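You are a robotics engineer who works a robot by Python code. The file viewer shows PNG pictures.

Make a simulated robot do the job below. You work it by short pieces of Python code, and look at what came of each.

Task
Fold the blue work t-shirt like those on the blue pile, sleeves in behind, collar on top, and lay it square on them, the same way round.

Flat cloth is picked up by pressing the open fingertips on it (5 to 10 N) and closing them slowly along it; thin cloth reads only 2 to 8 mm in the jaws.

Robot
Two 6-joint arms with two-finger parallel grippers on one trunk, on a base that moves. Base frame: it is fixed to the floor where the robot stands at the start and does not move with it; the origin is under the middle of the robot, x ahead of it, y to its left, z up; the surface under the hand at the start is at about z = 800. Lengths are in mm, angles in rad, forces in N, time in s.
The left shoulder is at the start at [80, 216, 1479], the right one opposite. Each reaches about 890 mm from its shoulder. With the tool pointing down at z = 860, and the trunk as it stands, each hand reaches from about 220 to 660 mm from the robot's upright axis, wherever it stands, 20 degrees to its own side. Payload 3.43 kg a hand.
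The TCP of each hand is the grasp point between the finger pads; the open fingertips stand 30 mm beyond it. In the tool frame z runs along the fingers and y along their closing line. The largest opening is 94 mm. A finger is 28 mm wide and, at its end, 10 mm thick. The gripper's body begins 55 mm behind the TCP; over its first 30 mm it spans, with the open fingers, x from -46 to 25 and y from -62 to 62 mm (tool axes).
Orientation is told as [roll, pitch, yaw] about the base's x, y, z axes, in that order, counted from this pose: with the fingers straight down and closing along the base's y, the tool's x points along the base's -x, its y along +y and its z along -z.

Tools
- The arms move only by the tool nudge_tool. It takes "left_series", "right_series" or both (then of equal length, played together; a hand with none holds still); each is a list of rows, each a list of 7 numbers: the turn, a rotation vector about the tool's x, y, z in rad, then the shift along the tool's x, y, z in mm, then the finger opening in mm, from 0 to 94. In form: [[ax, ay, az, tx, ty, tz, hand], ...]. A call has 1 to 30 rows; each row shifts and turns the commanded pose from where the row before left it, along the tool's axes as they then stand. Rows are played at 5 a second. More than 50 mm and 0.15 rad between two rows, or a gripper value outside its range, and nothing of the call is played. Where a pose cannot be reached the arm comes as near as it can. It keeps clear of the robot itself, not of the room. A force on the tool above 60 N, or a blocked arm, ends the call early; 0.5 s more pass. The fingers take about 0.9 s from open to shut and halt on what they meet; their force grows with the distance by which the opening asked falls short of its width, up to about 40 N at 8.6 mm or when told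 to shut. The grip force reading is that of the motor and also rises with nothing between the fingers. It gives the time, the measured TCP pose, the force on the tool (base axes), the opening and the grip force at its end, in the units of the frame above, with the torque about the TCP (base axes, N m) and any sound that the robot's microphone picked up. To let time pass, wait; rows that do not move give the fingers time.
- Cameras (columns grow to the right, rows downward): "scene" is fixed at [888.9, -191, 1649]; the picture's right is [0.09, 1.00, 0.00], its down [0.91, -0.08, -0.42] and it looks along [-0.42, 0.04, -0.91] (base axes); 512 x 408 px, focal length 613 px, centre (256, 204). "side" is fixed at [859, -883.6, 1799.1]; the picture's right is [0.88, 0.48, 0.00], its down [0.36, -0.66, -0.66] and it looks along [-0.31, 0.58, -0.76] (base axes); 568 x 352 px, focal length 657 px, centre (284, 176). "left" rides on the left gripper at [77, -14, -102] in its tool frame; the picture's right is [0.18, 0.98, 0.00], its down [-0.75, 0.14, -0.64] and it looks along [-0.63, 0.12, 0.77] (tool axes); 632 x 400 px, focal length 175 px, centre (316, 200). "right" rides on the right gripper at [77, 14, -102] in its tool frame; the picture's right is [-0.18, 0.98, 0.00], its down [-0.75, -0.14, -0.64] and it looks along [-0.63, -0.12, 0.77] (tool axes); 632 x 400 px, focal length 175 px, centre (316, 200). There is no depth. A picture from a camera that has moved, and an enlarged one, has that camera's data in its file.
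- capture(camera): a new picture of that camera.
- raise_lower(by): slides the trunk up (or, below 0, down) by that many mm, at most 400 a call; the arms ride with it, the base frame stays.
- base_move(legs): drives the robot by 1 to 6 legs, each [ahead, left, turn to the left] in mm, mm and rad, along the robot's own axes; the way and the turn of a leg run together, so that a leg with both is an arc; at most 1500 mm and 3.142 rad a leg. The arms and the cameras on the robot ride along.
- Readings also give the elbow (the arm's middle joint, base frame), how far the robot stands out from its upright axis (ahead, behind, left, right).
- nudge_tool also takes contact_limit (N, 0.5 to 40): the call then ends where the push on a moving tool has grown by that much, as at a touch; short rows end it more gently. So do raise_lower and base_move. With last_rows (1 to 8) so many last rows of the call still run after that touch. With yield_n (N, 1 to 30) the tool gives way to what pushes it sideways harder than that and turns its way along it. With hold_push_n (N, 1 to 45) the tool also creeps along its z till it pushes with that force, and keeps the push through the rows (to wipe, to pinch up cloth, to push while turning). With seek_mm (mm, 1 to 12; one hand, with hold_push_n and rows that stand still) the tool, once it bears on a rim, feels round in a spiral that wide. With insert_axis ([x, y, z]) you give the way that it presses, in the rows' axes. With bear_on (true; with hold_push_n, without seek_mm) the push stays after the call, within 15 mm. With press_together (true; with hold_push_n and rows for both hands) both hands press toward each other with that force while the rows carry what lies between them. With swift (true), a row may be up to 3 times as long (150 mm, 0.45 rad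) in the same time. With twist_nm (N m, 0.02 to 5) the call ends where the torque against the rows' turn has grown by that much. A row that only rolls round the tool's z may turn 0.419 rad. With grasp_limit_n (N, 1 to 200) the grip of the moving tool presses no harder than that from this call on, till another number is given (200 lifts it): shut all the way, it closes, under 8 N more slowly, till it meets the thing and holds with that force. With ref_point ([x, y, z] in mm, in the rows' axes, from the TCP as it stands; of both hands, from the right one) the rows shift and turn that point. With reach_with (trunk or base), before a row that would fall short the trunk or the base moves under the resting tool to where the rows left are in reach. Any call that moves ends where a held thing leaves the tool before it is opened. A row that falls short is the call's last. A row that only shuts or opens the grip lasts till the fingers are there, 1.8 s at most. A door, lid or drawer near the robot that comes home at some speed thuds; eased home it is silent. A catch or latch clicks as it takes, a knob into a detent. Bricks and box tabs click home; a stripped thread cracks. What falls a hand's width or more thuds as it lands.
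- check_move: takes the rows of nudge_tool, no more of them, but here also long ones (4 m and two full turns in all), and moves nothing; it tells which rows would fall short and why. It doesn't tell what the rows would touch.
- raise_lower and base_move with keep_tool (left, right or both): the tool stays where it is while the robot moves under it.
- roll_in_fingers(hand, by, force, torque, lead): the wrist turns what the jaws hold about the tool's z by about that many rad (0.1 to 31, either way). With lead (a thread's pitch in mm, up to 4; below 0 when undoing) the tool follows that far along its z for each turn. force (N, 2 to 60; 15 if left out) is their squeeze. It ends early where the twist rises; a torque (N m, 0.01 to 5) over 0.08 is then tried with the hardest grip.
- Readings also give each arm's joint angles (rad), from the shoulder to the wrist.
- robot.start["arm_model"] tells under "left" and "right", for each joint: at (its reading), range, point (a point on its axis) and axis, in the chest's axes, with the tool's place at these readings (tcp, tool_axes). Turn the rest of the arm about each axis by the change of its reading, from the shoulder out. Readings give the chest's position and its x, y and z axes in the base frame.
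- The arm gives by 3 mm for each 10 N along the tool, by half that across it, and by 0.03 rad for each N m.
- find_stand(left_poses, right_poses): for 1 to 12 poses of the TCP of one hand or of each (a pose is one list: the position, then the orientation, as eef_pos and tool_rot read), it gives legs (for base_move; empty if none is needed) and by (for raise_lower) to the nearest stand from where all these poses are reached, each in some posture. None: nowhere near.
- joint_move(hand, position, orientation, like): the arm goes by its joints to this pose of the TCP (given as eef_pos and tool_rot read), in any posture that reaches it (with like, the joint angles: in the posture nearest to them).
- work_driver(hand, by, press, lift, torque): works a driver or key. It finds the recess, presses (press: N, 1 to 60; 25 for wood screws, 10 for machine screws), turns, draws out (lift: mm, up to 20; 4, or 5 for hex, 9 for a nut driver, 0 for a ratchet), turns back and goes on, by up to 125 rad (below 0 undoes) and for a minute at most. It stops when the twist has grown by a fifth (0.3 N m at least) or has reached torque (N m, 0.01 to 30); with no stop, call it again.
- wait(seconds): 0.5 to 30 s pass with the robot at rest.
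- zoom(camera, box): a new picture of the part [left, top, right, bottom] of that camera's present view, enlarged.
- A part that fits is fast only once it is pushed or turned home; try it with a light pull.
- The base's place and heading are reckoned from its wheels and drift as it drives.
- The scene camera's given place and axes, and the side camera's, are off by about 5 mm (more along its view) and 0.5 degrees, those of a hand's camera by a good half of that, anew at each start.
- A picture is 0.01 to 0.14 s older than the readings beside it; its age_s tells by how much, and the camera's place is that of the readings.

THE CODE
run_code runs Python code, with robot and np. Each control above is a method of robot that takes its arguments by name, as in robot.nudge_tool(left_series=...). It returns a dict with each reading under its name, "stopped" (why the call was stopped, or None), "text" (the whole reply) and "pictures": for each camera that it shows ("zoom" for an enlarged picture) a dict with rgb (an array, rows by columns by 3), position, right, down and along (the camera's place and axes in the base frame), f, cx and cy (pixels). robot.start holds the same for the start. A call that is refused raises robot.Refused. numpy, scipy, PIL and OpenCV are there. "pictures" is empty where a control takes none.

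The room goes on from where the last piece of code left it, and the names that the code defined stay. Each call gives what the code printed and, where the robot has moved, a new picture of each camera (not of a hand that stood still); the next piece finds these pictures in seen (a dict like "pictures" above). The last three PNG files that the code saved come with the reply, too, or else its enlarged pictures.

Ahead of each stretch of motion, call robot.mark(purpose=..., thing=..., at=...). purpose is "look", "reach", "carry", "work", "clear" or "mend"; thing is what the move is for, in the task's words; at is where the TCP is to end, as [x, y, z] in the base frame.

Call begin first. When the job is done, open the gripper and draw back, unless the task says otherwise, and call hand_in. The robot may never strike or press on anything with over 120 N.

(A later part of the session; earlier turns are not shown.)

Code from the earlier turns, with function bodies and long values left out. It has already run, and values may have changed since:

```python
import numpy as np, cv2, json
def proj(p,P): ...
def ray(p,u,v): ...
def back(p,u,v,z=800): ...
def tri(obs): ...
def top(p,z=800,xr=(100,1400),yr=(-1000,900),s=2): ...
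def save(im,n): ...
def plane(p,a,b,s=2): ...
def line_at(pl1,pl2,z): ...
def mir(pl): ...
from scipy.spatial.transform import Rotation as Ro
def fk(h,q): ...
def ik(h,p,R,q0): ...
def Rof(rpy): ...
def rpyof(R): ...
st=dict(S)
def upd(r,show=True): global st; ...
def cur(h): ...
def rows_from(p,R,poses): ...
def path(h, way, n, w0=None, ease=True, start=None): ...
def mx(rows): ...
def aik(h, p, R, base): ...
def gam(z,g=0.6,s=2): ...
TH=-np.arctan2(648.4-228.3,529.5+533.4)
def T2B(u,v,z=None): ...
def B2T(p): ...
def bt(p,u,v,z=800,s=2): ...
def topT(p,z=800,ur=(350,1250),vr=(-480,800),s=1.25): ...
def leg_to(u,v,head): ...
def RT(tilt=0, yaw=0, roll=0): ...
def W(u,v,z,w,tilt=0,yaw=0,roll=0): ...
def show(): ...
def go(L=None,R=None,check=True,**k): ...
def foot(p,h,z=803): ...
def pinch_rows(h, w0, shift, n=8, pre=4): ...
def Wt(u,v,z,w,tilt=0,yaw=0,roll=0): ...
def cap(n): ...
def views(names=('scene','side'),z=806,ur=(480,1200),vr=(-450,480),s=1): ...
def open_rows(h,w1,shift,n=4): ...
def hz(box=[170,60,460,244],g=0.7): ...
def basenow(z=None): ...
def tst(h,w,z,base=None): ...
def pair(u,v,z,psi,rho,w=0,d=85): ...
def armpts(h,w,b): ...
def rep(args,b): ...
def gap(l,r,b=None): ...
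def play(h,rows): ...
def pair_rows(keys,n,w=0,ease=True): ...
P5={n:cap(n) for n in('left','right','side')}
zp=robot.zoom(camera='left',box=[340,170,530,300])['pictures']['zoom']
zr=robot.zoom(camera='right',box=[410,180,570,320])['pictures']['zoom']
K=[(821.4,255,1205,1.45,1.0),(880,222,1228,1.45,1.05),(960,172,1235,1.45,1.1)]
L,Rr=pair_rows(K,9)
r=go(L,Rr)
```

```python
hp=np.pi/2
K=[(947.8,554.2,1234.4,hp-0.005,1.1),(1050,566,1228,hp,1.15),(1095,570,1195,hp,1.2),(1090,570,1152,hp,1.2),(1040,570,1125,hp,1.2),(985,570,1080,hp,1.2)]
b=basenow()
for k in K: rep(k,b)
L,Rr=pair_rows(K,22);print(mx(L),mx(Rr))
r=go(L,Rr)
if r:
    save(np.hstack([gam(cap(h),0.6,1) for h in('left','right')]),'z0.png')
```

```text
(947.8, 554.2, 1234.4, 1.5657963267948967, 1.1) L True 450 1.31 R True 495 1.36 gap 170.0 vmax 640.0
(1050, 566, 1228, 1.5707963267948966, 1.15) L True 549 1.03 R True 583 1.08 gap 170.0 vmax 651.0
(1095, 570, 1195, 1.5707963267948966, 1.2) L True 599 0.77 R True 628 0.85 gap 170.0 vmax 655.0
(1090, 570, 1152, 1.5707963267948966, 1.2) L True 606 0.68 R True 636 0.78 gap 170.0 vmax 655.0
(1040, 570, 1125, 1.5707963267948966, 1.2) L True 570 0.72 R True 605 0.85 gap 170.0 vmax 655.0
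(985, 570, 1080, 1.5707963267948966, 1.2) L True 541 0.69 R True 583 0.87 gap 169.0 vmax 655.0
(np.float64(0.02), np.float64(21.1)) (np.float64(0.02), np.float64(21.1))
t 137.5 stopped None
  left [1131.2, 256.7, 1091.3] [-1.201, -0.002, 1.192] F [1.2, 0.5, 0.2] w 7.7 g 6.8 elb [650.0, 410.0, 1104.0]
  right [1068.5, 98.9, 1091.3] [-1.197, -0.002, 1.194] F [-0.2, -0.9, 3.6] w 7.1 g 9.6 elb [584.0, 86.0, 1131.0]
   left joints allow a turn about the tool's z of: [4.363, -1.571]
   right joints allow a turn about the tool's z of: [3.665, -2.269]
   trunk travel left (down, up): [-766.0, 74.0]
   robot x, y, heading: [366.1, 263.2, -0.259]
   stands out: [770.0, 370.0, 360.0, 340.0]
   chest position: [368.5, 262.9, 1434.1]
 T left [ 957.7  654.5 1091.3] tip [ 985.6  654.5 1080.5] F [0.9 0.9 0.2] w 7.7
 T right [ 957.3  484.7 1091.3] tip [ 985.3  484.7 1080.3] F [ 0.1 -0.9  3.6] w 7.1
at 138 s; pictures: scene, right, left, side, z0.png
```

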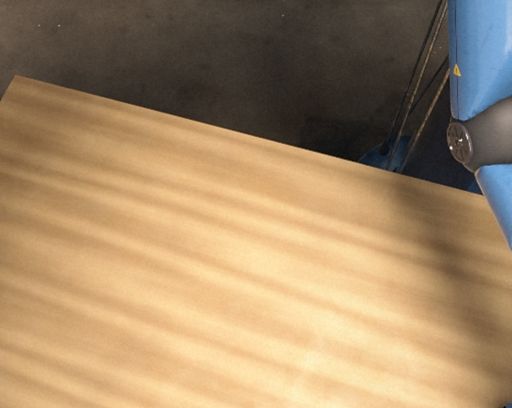

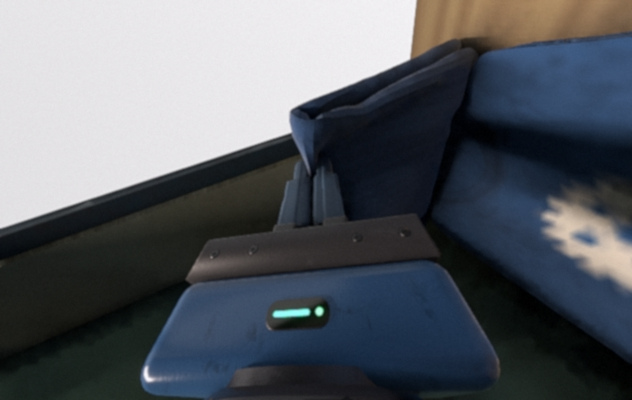

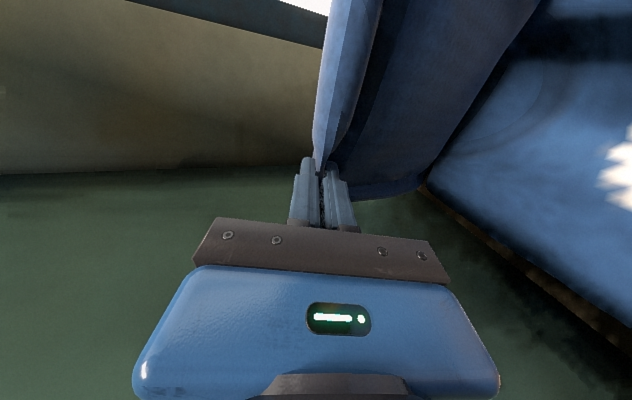

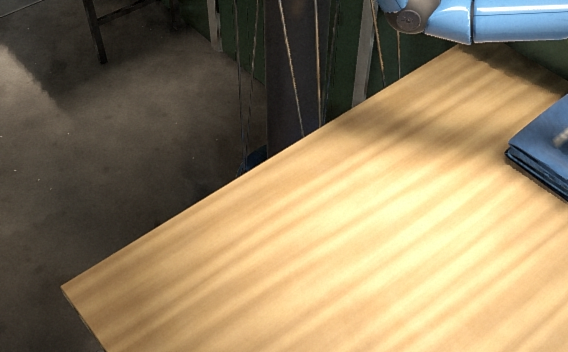

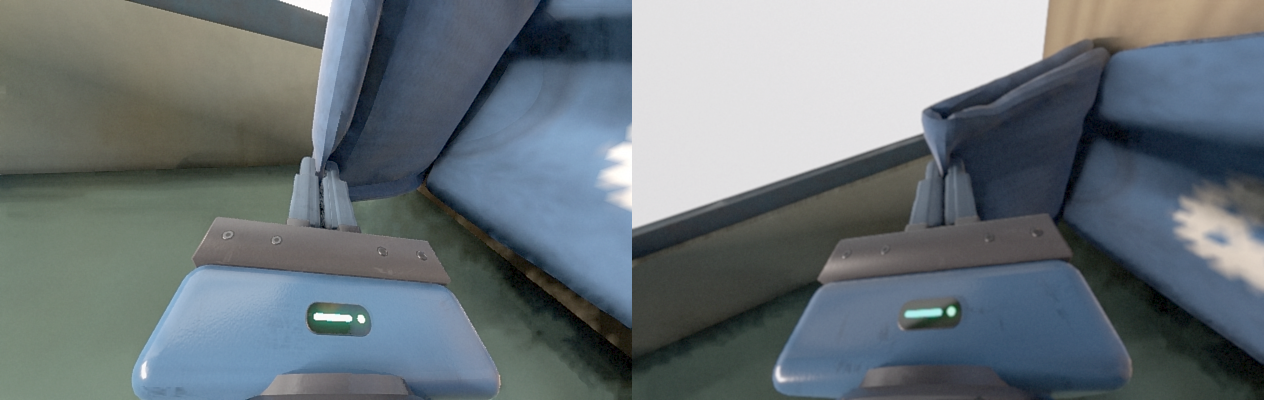

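```python
K=[(985.4,569.6,1080.4,hp,1.2),(910,570,1035,hp,1.2),(830,570,968,hp,1.22)]
L,Rr=pair_rows(K,12);print(mx(L),mx(Rr))
r=go(L,Rr)
if r:
    save(np.hstack([gam(cap(h),0.6,1) for h in('left','right')]),'z0.png')
    save(topT(cap('right'),855,(620,1200),(300,800),0.7),'t1.png')
```

```text
(np.float64(0.004), np.float64(19.9)) (np.float64(0.004), np.float64(19.9))
t 141.0 stopped None
  left [985.8, 314.0, 978.7] [-1.22, 0.002, 1.201] F [1.2, 0.9, 0.6] w 7.5 g 7.4 elb [495.0, 452.0, 1070.0]
  right [924.1, 156.5, 977.8] [-1.22, -0.003, 1.196] F [0.9, 0.5, 4.5] w 7.1 g 9.3 elb [465.0, 75.0, 1080.0]
   left joints allow a turn about the tool's z of: [4.189, -1.745]
   right joints allow a turn about the tool's z of: [3.316, -2.618]
   trunk travel left (down, up): [-766.0, 74.0]
   robot x, y, heading: [366.1, 263.2, -0.259]
   stands out: [620.0, 370.0, 360.0, 340.0]
   chest position: [368.3, 262.9, 1434.1]
 T left [801.4 654.4 978.7] tip [829.5 654.5 968.4] F [0.8 1.3 0.6] w 7.5
 T right [801.9 485.2 977.8] tip [830.1 485.3 967.5] F [0.7 0.8 4.5] w 7.1
at 143 s; pictures: scene, right, left, side, z0.png, t1.png
```

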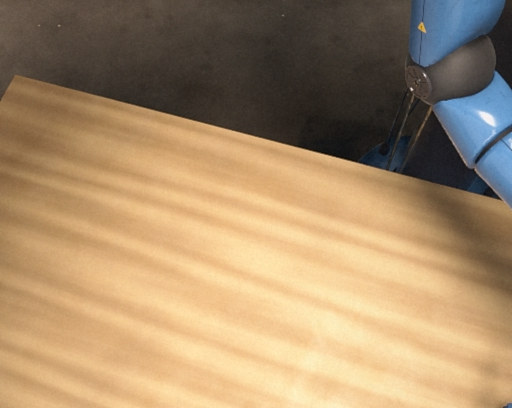

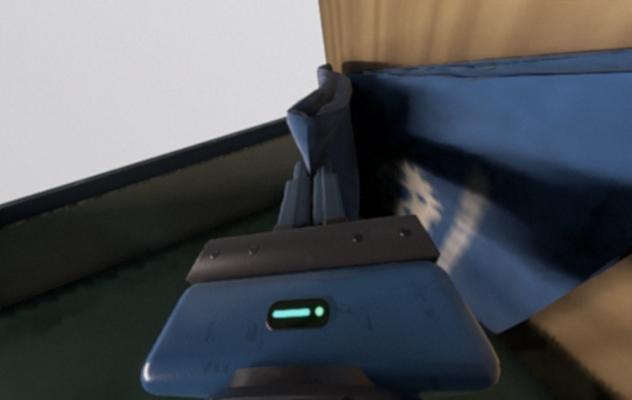

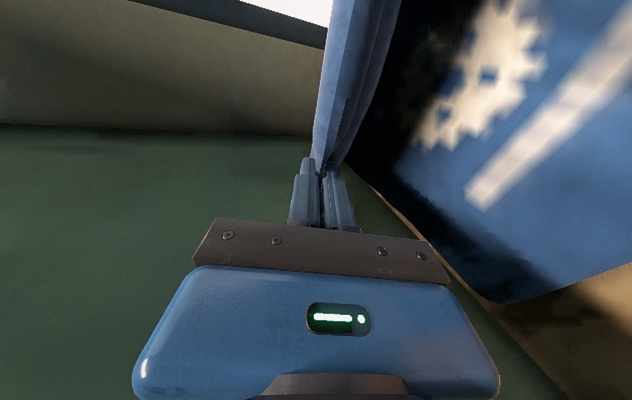

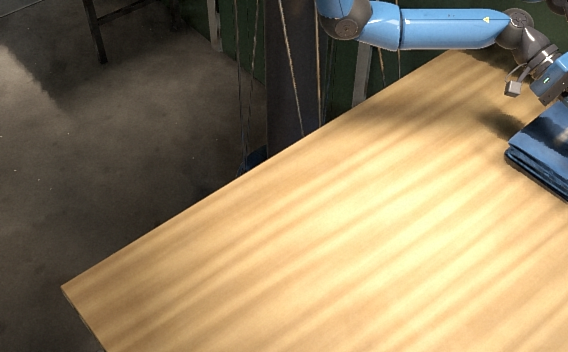

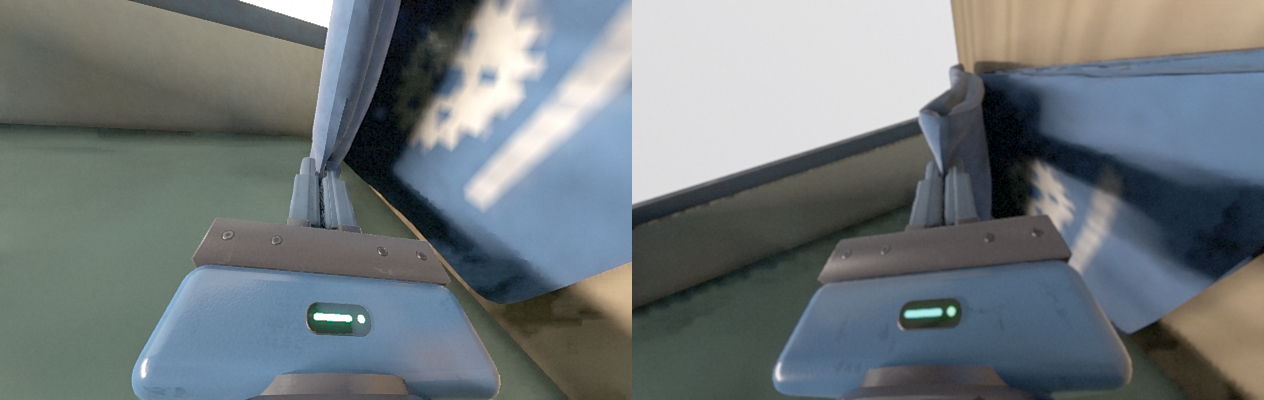

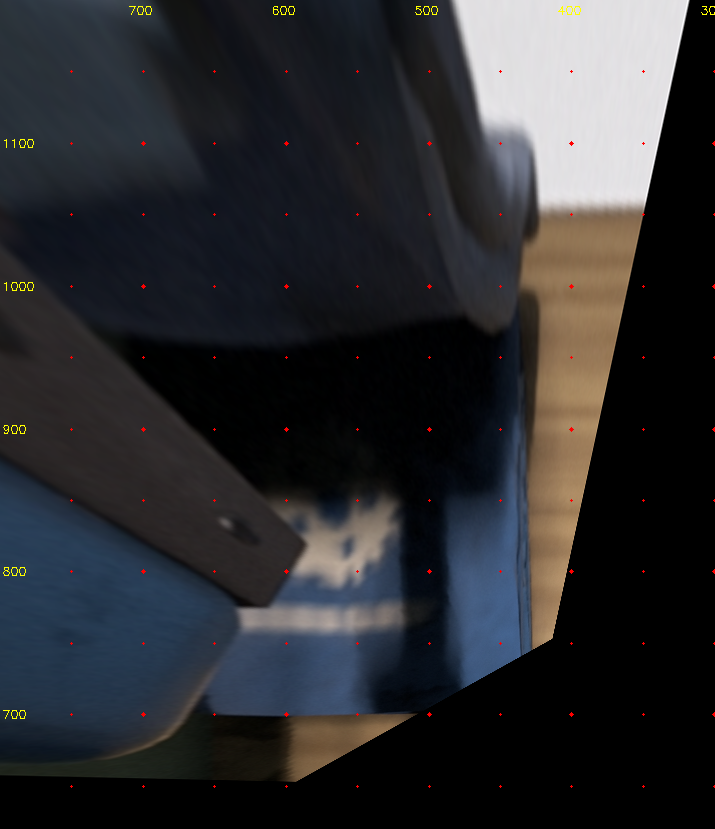

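```python
K=[(829.8,569.9,968,hp,1.22),(772,570,912,hp,1.27),(734,570,878,hp,1.32)]
L,Rr=pair_rows(K,10);print(mx(L),mx(Rr))
r=go(L,Rr)
if r:
    save(np.hstack([gam(cap(h),0.6,1) for h in('left','right')]),'z0.png')
    zs=robot.zoom(camera='side',box=[468,70,568,210])['pictures']['zoom'];save(gam(zs,0.8),'z1.png')
```

```text
(np.float64(0.014), np.float64(16.6)) (np.float64(0.014), np.float64(16.6))
t 145.6 stopped None
  left [896.7, 350.4, 885.7] [-1.318, -0.005, 1.19] F [1.8, 0.0, -0.4] w 7.5 g 7.3 elb [427.0, 460.0, 1078.0]
  right [834.3, 191.2, 885.9] [-1.321, 0.002, 1.196] F [3.1, -1.5, 4.2] w 7.1 g 9.6 elb [433.0, 73.0, 1075.0]
   left joints allow a turn about the tool's z of: [2.618, -3.316]
   right joints allow a turn about the tool's z of: [2.618, -3.142]
   trunk travel left (down, up): [-766.0, 74.0]
   robot x, y, heading: [366.1, 263.2, -0.259]
   stands out: [520.0, 370.0, 360.0, 340.0]
   chest position: [368.2, 263.0, 1434.1]
 T left [705.1 655.5 885.7] tip [734.2 655.4 878.2] F [ 1.7  0.7 -0.4] w 7.5
 T right [705.6 484.5 885.9] tip [734.7 484.5 878.5] F [ 3.4 -0.3  4.2] w 7.1
at 146 s; pictures: scene, right, left, side, z0.png, z1.png
```

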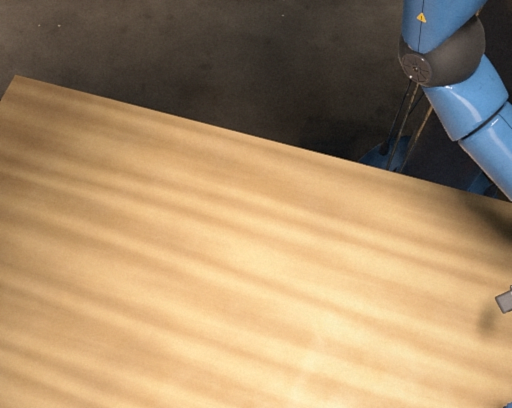

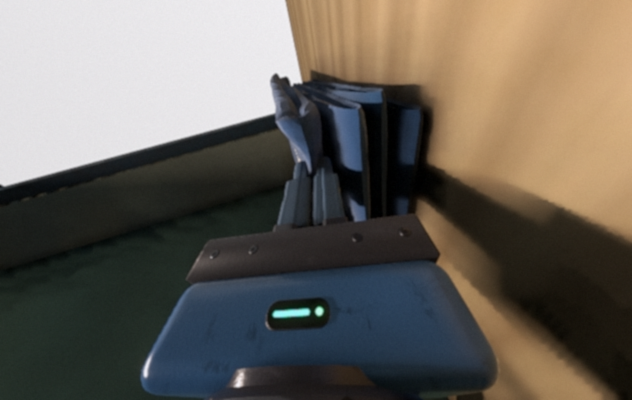

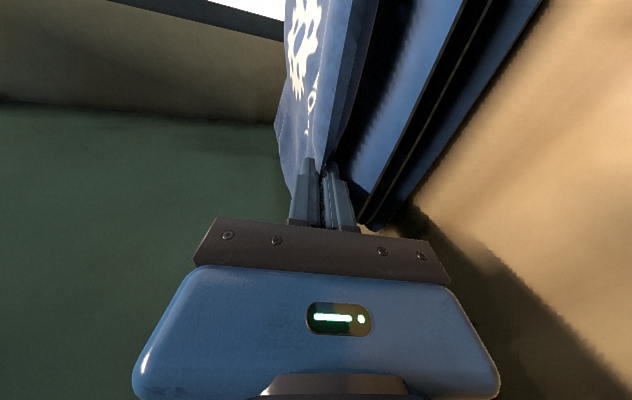

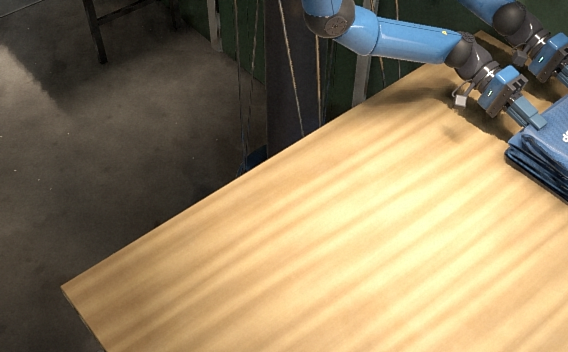

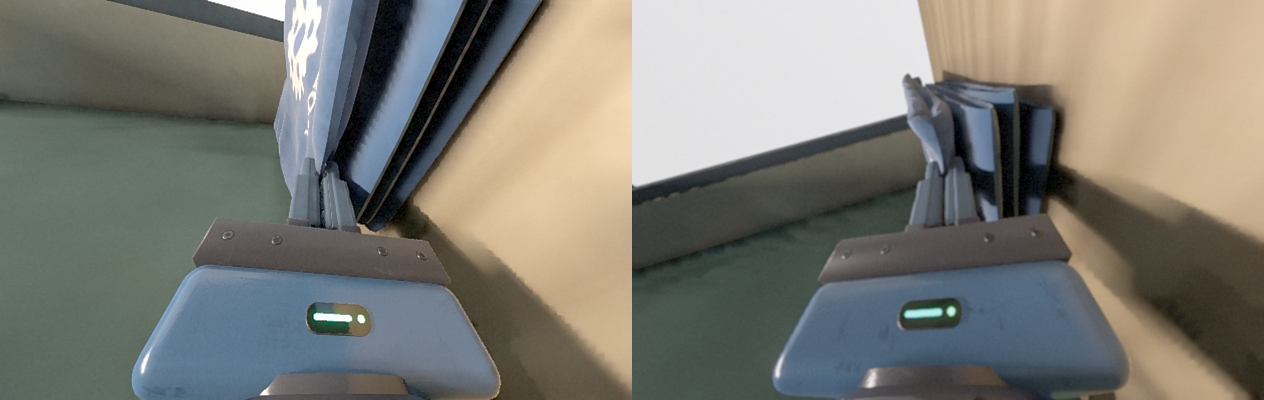

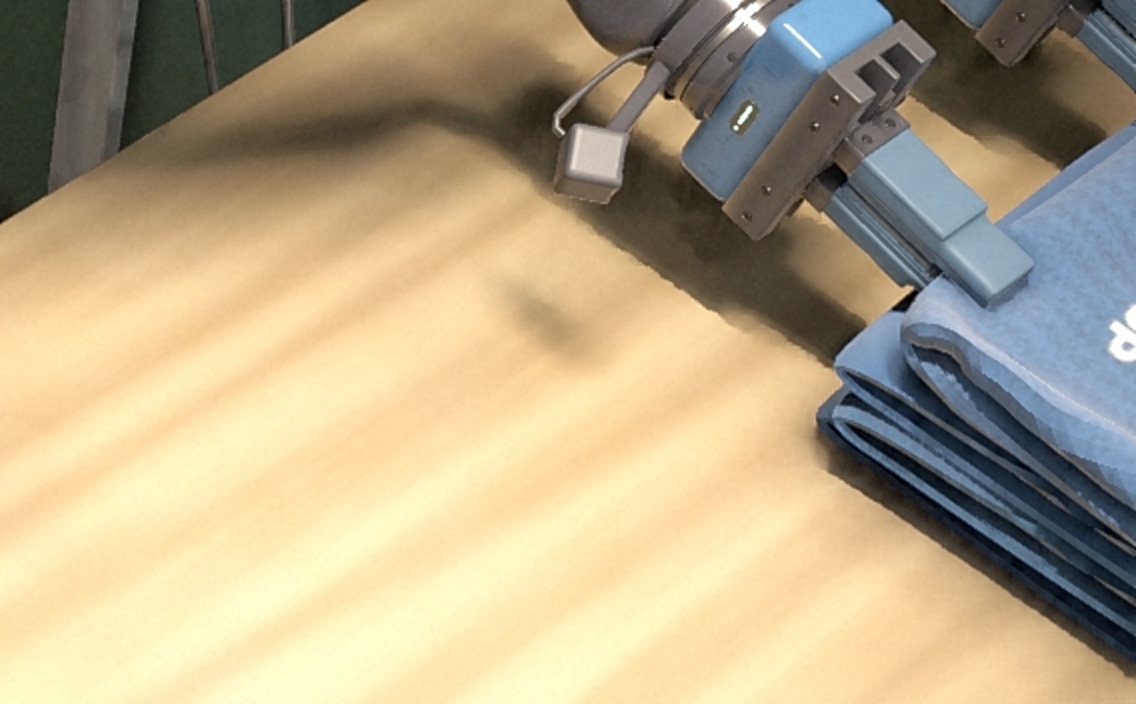

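```python
zr=robot.zoom(camera='right',box=[250,55,440,185])['pictures']['zoom'];save(gam(zr,0.6),'z0.png')
cr=cap('right')
for n,o in dict(packet=[(cr,281,122),(zs,903/2,335/2)],pile=[(cr,362,107),(zs,838/2,368/2)],mid=[(cr,384,89),(zs,832/2,412/2)]).items():
    X,e=tri(o);print(n,B2T(X).round(),e)
print('nose by finger',bt(zs,945,278,880),bt(zs,1060,175,880),'tip',bt(zs,988,307,890),bt(zs,1030,268,890))
```

```text
packet [731. 431. 889.] [array([  6.2, -11.5]), array([ 5.1, -9.7])]
pile [710. 433. 844.] [array([ 3.2, -4.5]), array([ 2.5, -2.7])]
mid [717. 428. 827.] [array([ 3.2, -4.3]), array([ 2.6, -2.3])]
nose by finger [723. 467. 880.] [717. 552. 880.] tip [748. 456. 890.] [745. 486. 890.]
at 146 s; pictures: z0.png
```

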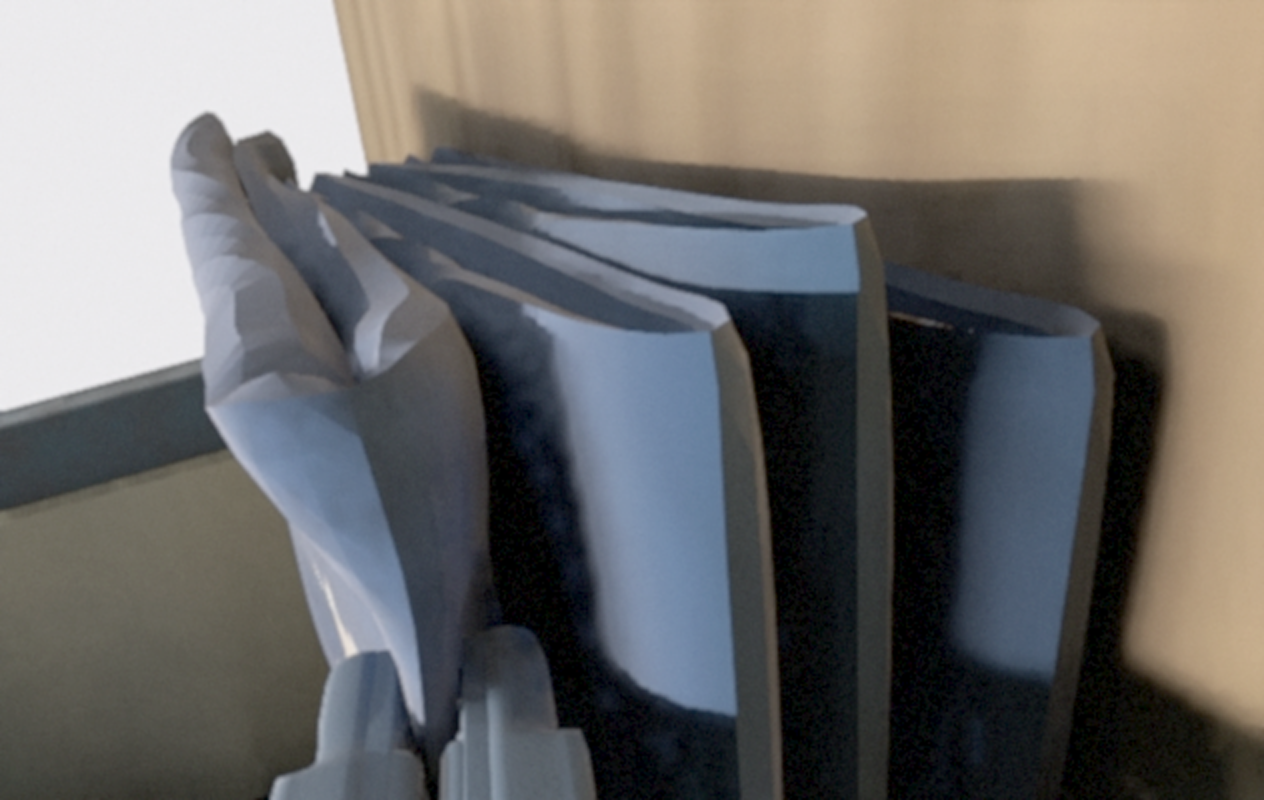

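```python
def at_u(p,x,y,u,s=2):
    o,d=ray(p,x/s,y/s);o=B2T(o);d=B2T(d);return (o+d*(u-o[0])/d[0]).round()
print('cam',B2T(zr['position']).round())
print('packet far shoulder',at_u(zr,208,115,1015),'hem',at_u(zr,268,133,1040))
print('pile far corners',at_u(zr,318,175,1025),at_u(zr,372,165,1025),at_u(zr,440,148,1025))
print('near: packet',at_u(zr,355,385,718),'pile',at_u(zr,725,305,705),at_u(zr,862,208,712),at_u(zr,1095,318,708))
zl=robot.zoom(camera='left',box=[230,0,450,240])['pictures']['zoom'];save(gam(zl,0.6),'z0.png')
```

```text
cam [604. 406. 897.]
packet far shoulder [1015.  421.  873.] hem [1040.  430.  854.]
pile far corners [1025.  443.  843.] [1025.  444.  825.] [1025.  444.  801.]
near: packet [718. 434. 883.] pile [705. 432. 850.] [712. 429. 833.] [708. 443. 808.]
at 146 s; pictures: z0.png
```

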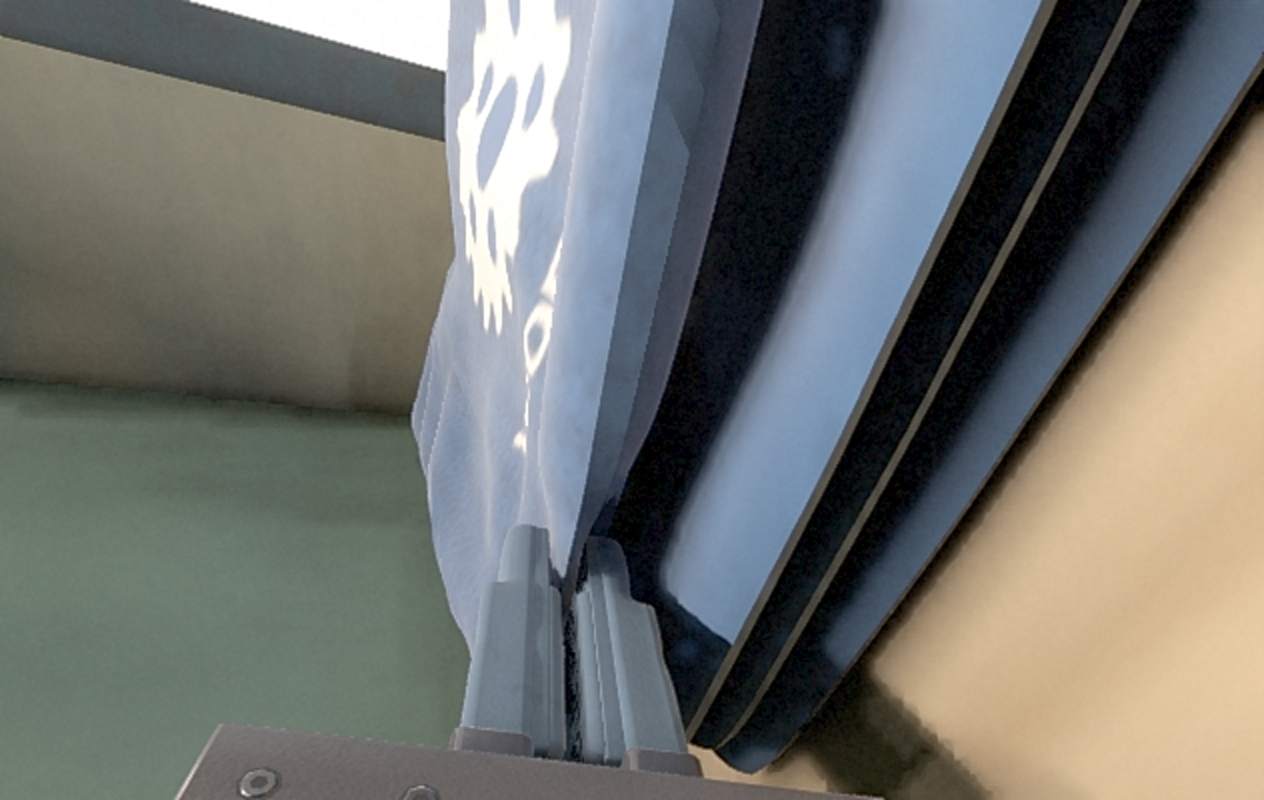

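```python
K=[(734.4,570,878.3,hp,1.32),(725,571,873,hp+0.055,1.32)]
L,Rr=pair_rows(K,4)
r=go(L,Rr)
if r:
    zr2=robot.zoom(camera='right',box=[250,55,440,185])['pictures']['zoom'];save(gam(zr2,0.6),'z0.png')
    zs=robot.zoom(camera='side',box=[468,70,568,210])['pictures']['zoom'];save(gam(zs,0.8),'z1.png')
```

```text
t 146.9 stopped None
  left [883.2, 354.0, 880.2] [-1.318, 0.002, 1.25] F [2.1, 0.1, 0.4] w 7.5 g 7.0 elb [416.0, 465.0, 1080.0]
  right [829.5, 193.3, 880.2] [-1.319, 0.002, 1.241] F [1.0, 0.7, 4.4] w 7.1 g 9.5 elb [427.0, 68.0, 1074.0]
   left joints allow a turn about the tool's z of: [2.269, -3.665]
   right joints allow a turn about the tool's z of: [2.618, -3.142]
   trunk travel left (down, up): [-766.0, 74.0]
   robot x, y, heading: [366.1, 263.1, -0.259]
   stands out: [510.0, 370.0, 360.0, 340.0]
   chest position: [368.2, 262.8, 1434.1]
 T left [691.3 653.9 880.2] tip [720.3 655.5 872.7] F [1.9 0.9 0.4] w 7.5
 T right [700.4 484.7 880.2] tip [729.4 486.  872.7] F [0.7 1.  4.4] w 7.1
at 147 s; pictures: scene, right, left, side, z0.png, z1.png
```

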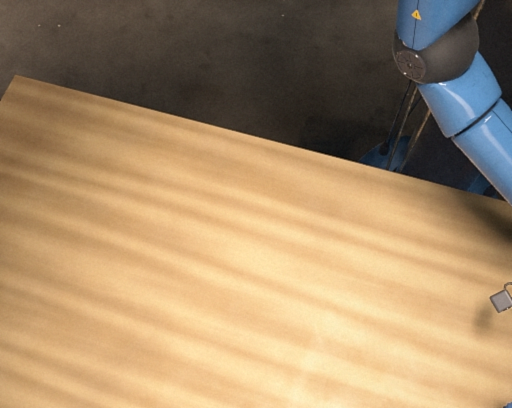

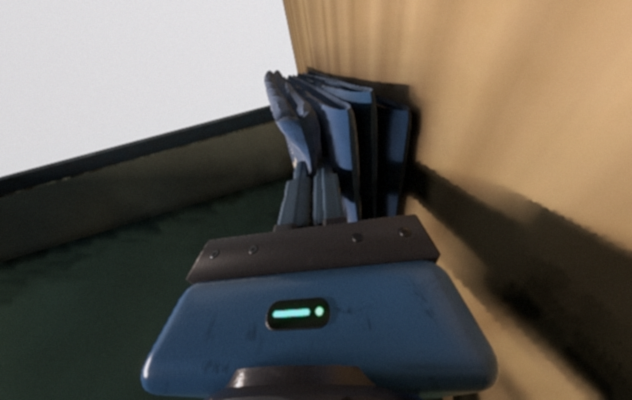

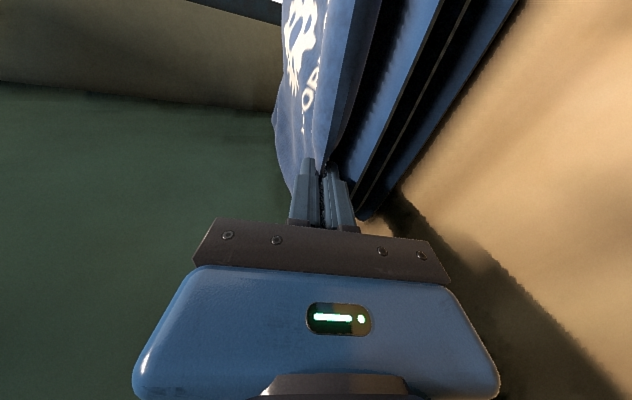

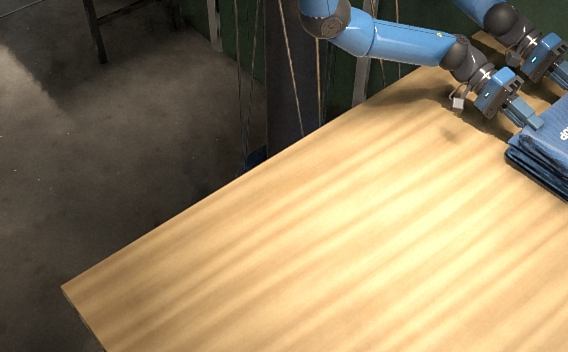

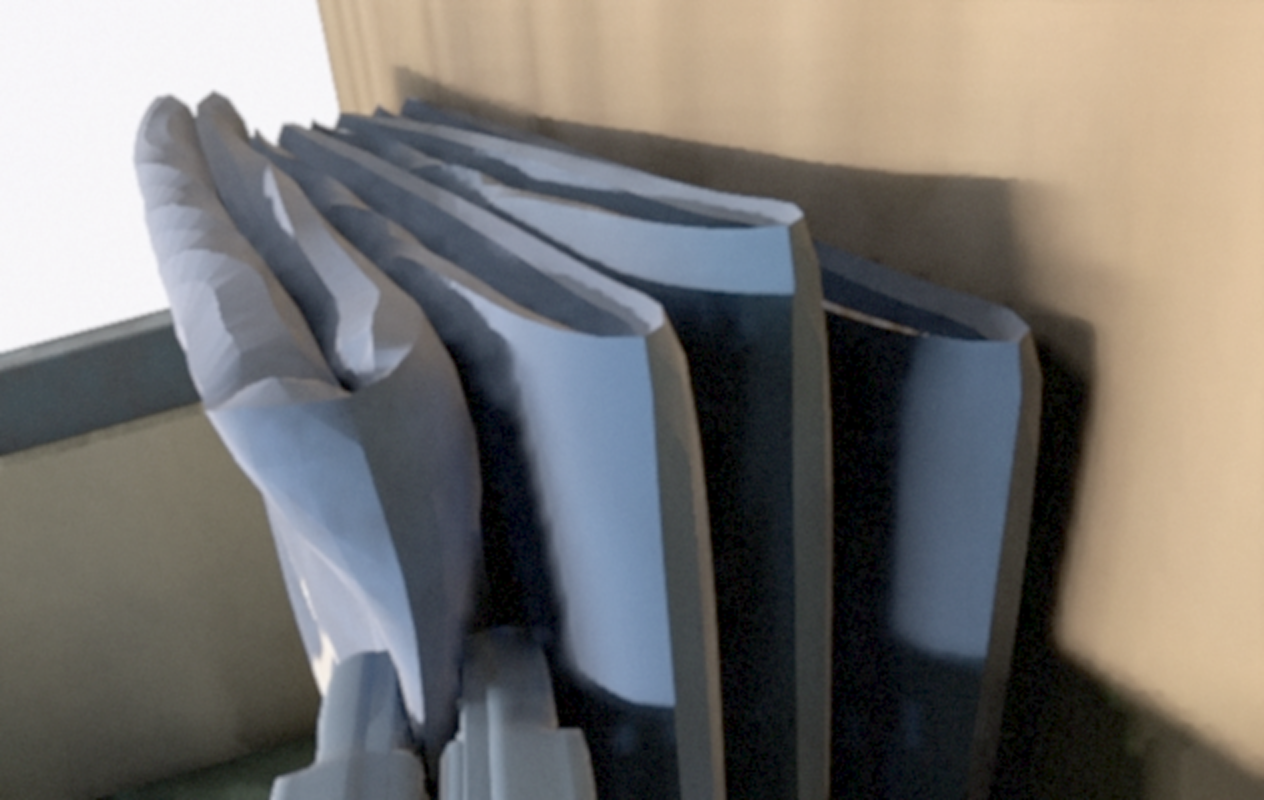

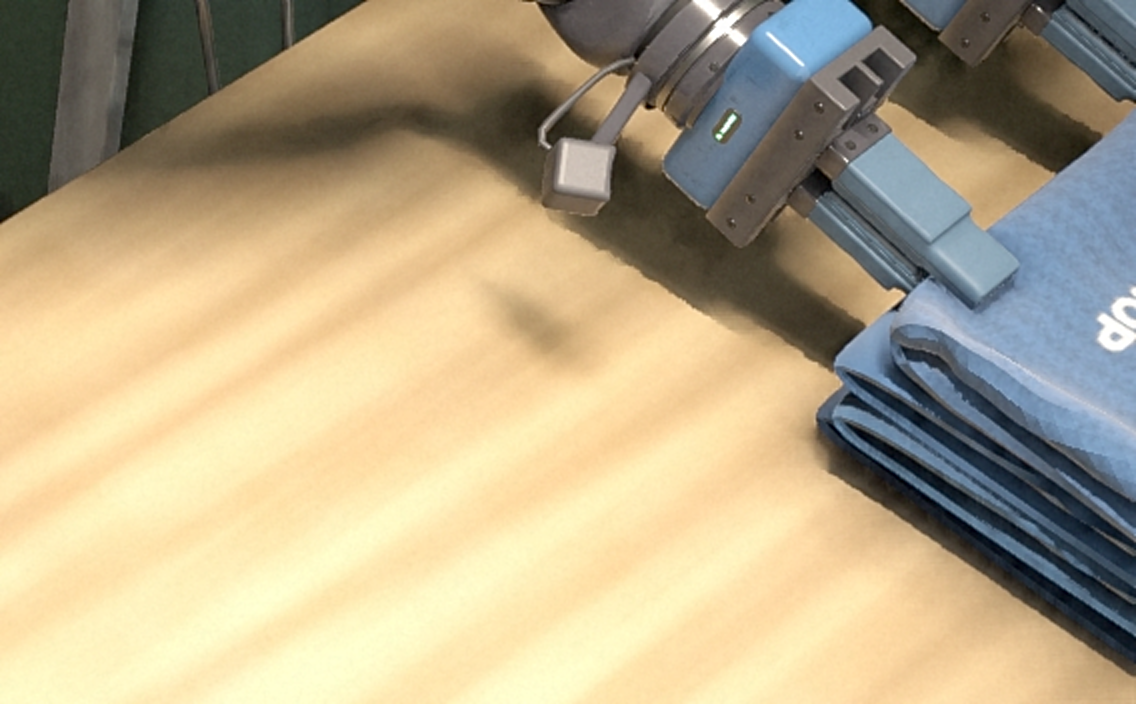

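```python
print('packet far shoulder',at_u(zr2,168,97,1005),'hem',at_u(zr2,214,93,1030))
print('pile far corners',at_u(zr2,287,125,1025),at_u(zr2,343,115,1025),at_u(zr2,408,101,1025))
print('near: packet',at_u(zr2,350,393,714),'pile',at_u(zr2,662,305,705))
```

```text
packet far shoulder [1005.  428.  878.] hem [1030.  432.  863.]
pile far corners [1025.  443.  843.] [1025.  444.  824.] [1025.  445.  803.]
near: packet [714. 435. 878.] pile [705. 432. 849.]
at 147 s; pictures: none, as the robot has not moved
```

```python
ps=hp+0.055
keys=[(725,571,879,ps,1.32,22),(725,571,886,ps,1.32,36),(724,571,891,ps,1.32,48),(722,571,891,ps,1.32,48),(710,571,890,ps,1.32,48),(695,571,890,ps,1.32,48),(678,570,891,ps,1.32,48),(660,569,896,ps,1.31,48)]
P=[pair(*k[:5],w=k[5]) for k in keys]
L=rows_from(*cur('left'),[p[0] for p in P]);Rr=rows_from(*cur('right'),[p[1] for p in P])
L+=path('left',[Wt(645,645,940,60,1.2,hp),Wt(650,615,1060,80,0.85,hp)],9,w0=48,start=P[-1][0][:2])
Rr+=path('right',[Wt(650,470,940,60,1.2,hp),Wt(670,385,1060,80,0.85,hp)],9,w0=48,start=P[-1][1][:2])
print(mx(L),mx(Rr))
robot.mark(purpose='clear',thing='folded blue work t-shirt on the blue pile',at=T2B(627,615,1080).tolist())
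r=go(L,Rr)
```

```text
(np.float64(0.066), np.float64(24.9)) (np.float64(0.064), np.float64(28.3))
NOT RUN: right hand would fall short: row 6, 7, 8, 9, 10 (row 6: the arm would meet the robot's body; short by 8.0 mm and 0.0 rad; another posture of the arm reaches the last pose; with reach_with the robot looks for a place from which the rows are in reach)
at 147 s; pictures: scene, side
```

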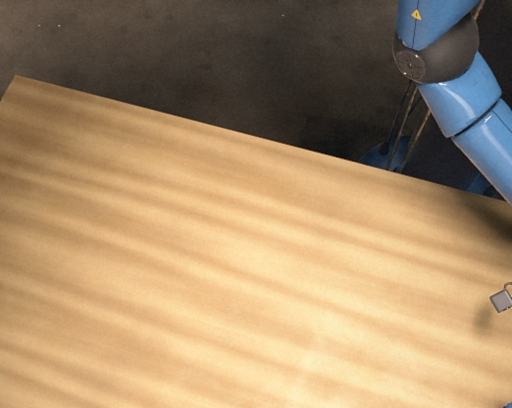

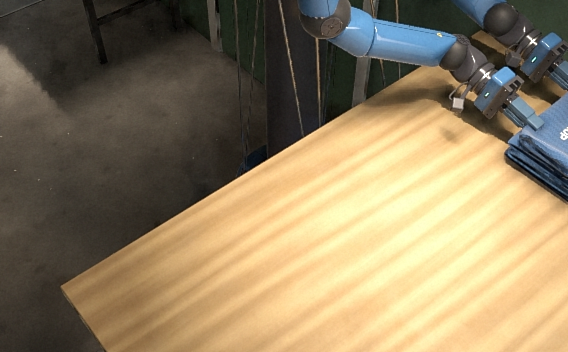

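```python
rp=[P[0][1],P[1][1],P[2][1],P[3][1],Wt(716,481,890,48,1.31,hp,0),Wt(702,472,890,48,1.29,hp,0),Wt(686,460,891,48,1.27,hp,0),Wt(668,444,896,48,1.24,hp,0)]
def spin(w,a):
    tip=w[0]+30*w[1][:,2];R=Ro.from_euler('z',a).as_matrix()@w[1];return (tip-30*R[:,2],R,w[2])
rp=rp[:4]+[spin(w,a) for w,a in zip(rp[4:],(0.07,0.09,0.11,0.12))]
Rr=rows_from(*cur('right'),rp)+path('right',[spin(Wt(655,410,945,60,1.12,hp),0.1),Wt(690,370,1060,80,0.85,hp)],9,w0=48,start=rp[-1][:2])
print(mx(L),mx(Rr))
r=go(L,Rr)
```

```text
(np.float64(0.066), np.float64(24.9)) (np.float64(0.059), np.float64(26.3))
t 151.3 stopped None
  left [809.1, 342.4, 1079.4] [-0.853, 0.0, 1.196] F [0.4, 0.4, -0.7] w 81.1 g 0.1 elb [384.0, 487.0, 1091.0]
  right [756.6, 98.8, 1079.3] [-0.852, -0.003, 1.199] F [0.4, -1.0, 1.1] w 80.9 g 0.1 elb [361.0, 19.0, 1071.0]
   left joints allow a turn about the tool's z of: [4.363, -1.396]
   right joints allow a turn about the tool's z of: [3.84, -2.094]
   trunk travel left (down, up): [-766.0, 74.0]
   robot x, y, heading: [366.1, 263.2, -0.259]
   stands out: [480.0, 370.0, 360.0, 340.0]
   chest position: [368.2, 263.0, 1434.1]
 T left [ 626.6  615.8 1079.4] tip [ 649.2  615.9 1059.7] F [ 0.2  0.5 -0.7] w 81.1
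 T right [ 667.3  370.  1079.3] tip [ 689.9  370.2 1059.5] F [ 0.7 -0.8  1.1] w 80.9
at 151 s; pictures: scene, right, left, side
```

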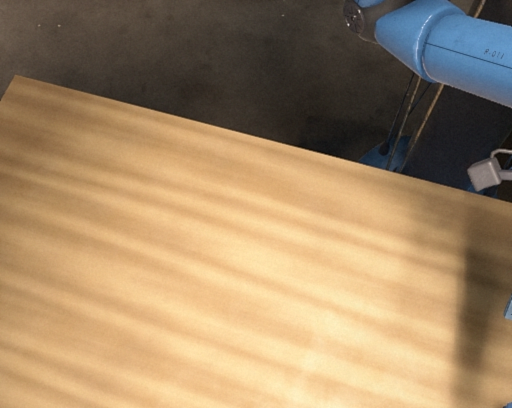

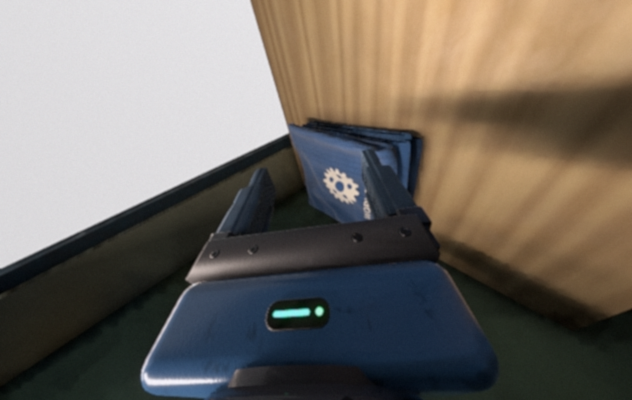

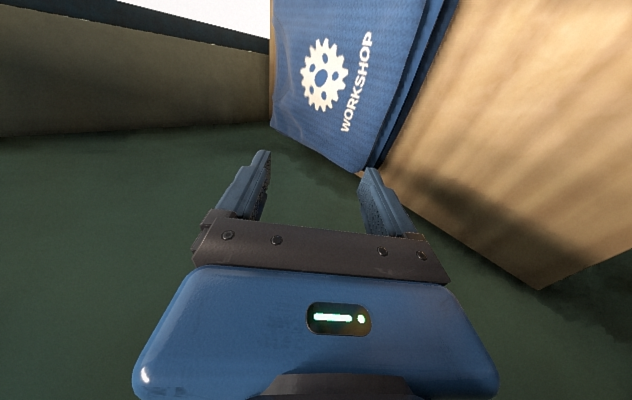

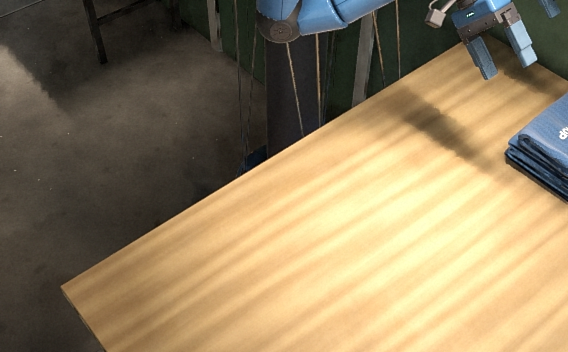

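```python
zl=robot.zoom(camera='left',box=[220,0,500,190])['pictures']['zoom']
zr=robot.zoom(camera='right',box=[265,105,445,230])['pictures']['zoom']
zs=robot.zoom(camera='side',box=[488,85,568,210])['pictures']['zoom']
save(np.hstack([topT(zl,872,(620,1150),(350,780),0.7),topT(zr,872,(620,1150),(350,780),0.7)]),'t0.png')
save(np.hstack([np.rot90(gam(zl,0.75),-1),np.rot90(gam(zr,0.7),-1)]),'z0.png');save(gam(zs,0.8),'z1.png')
```

```text
at 151 s; pictures: t0.png, z0.png, z1.png
```

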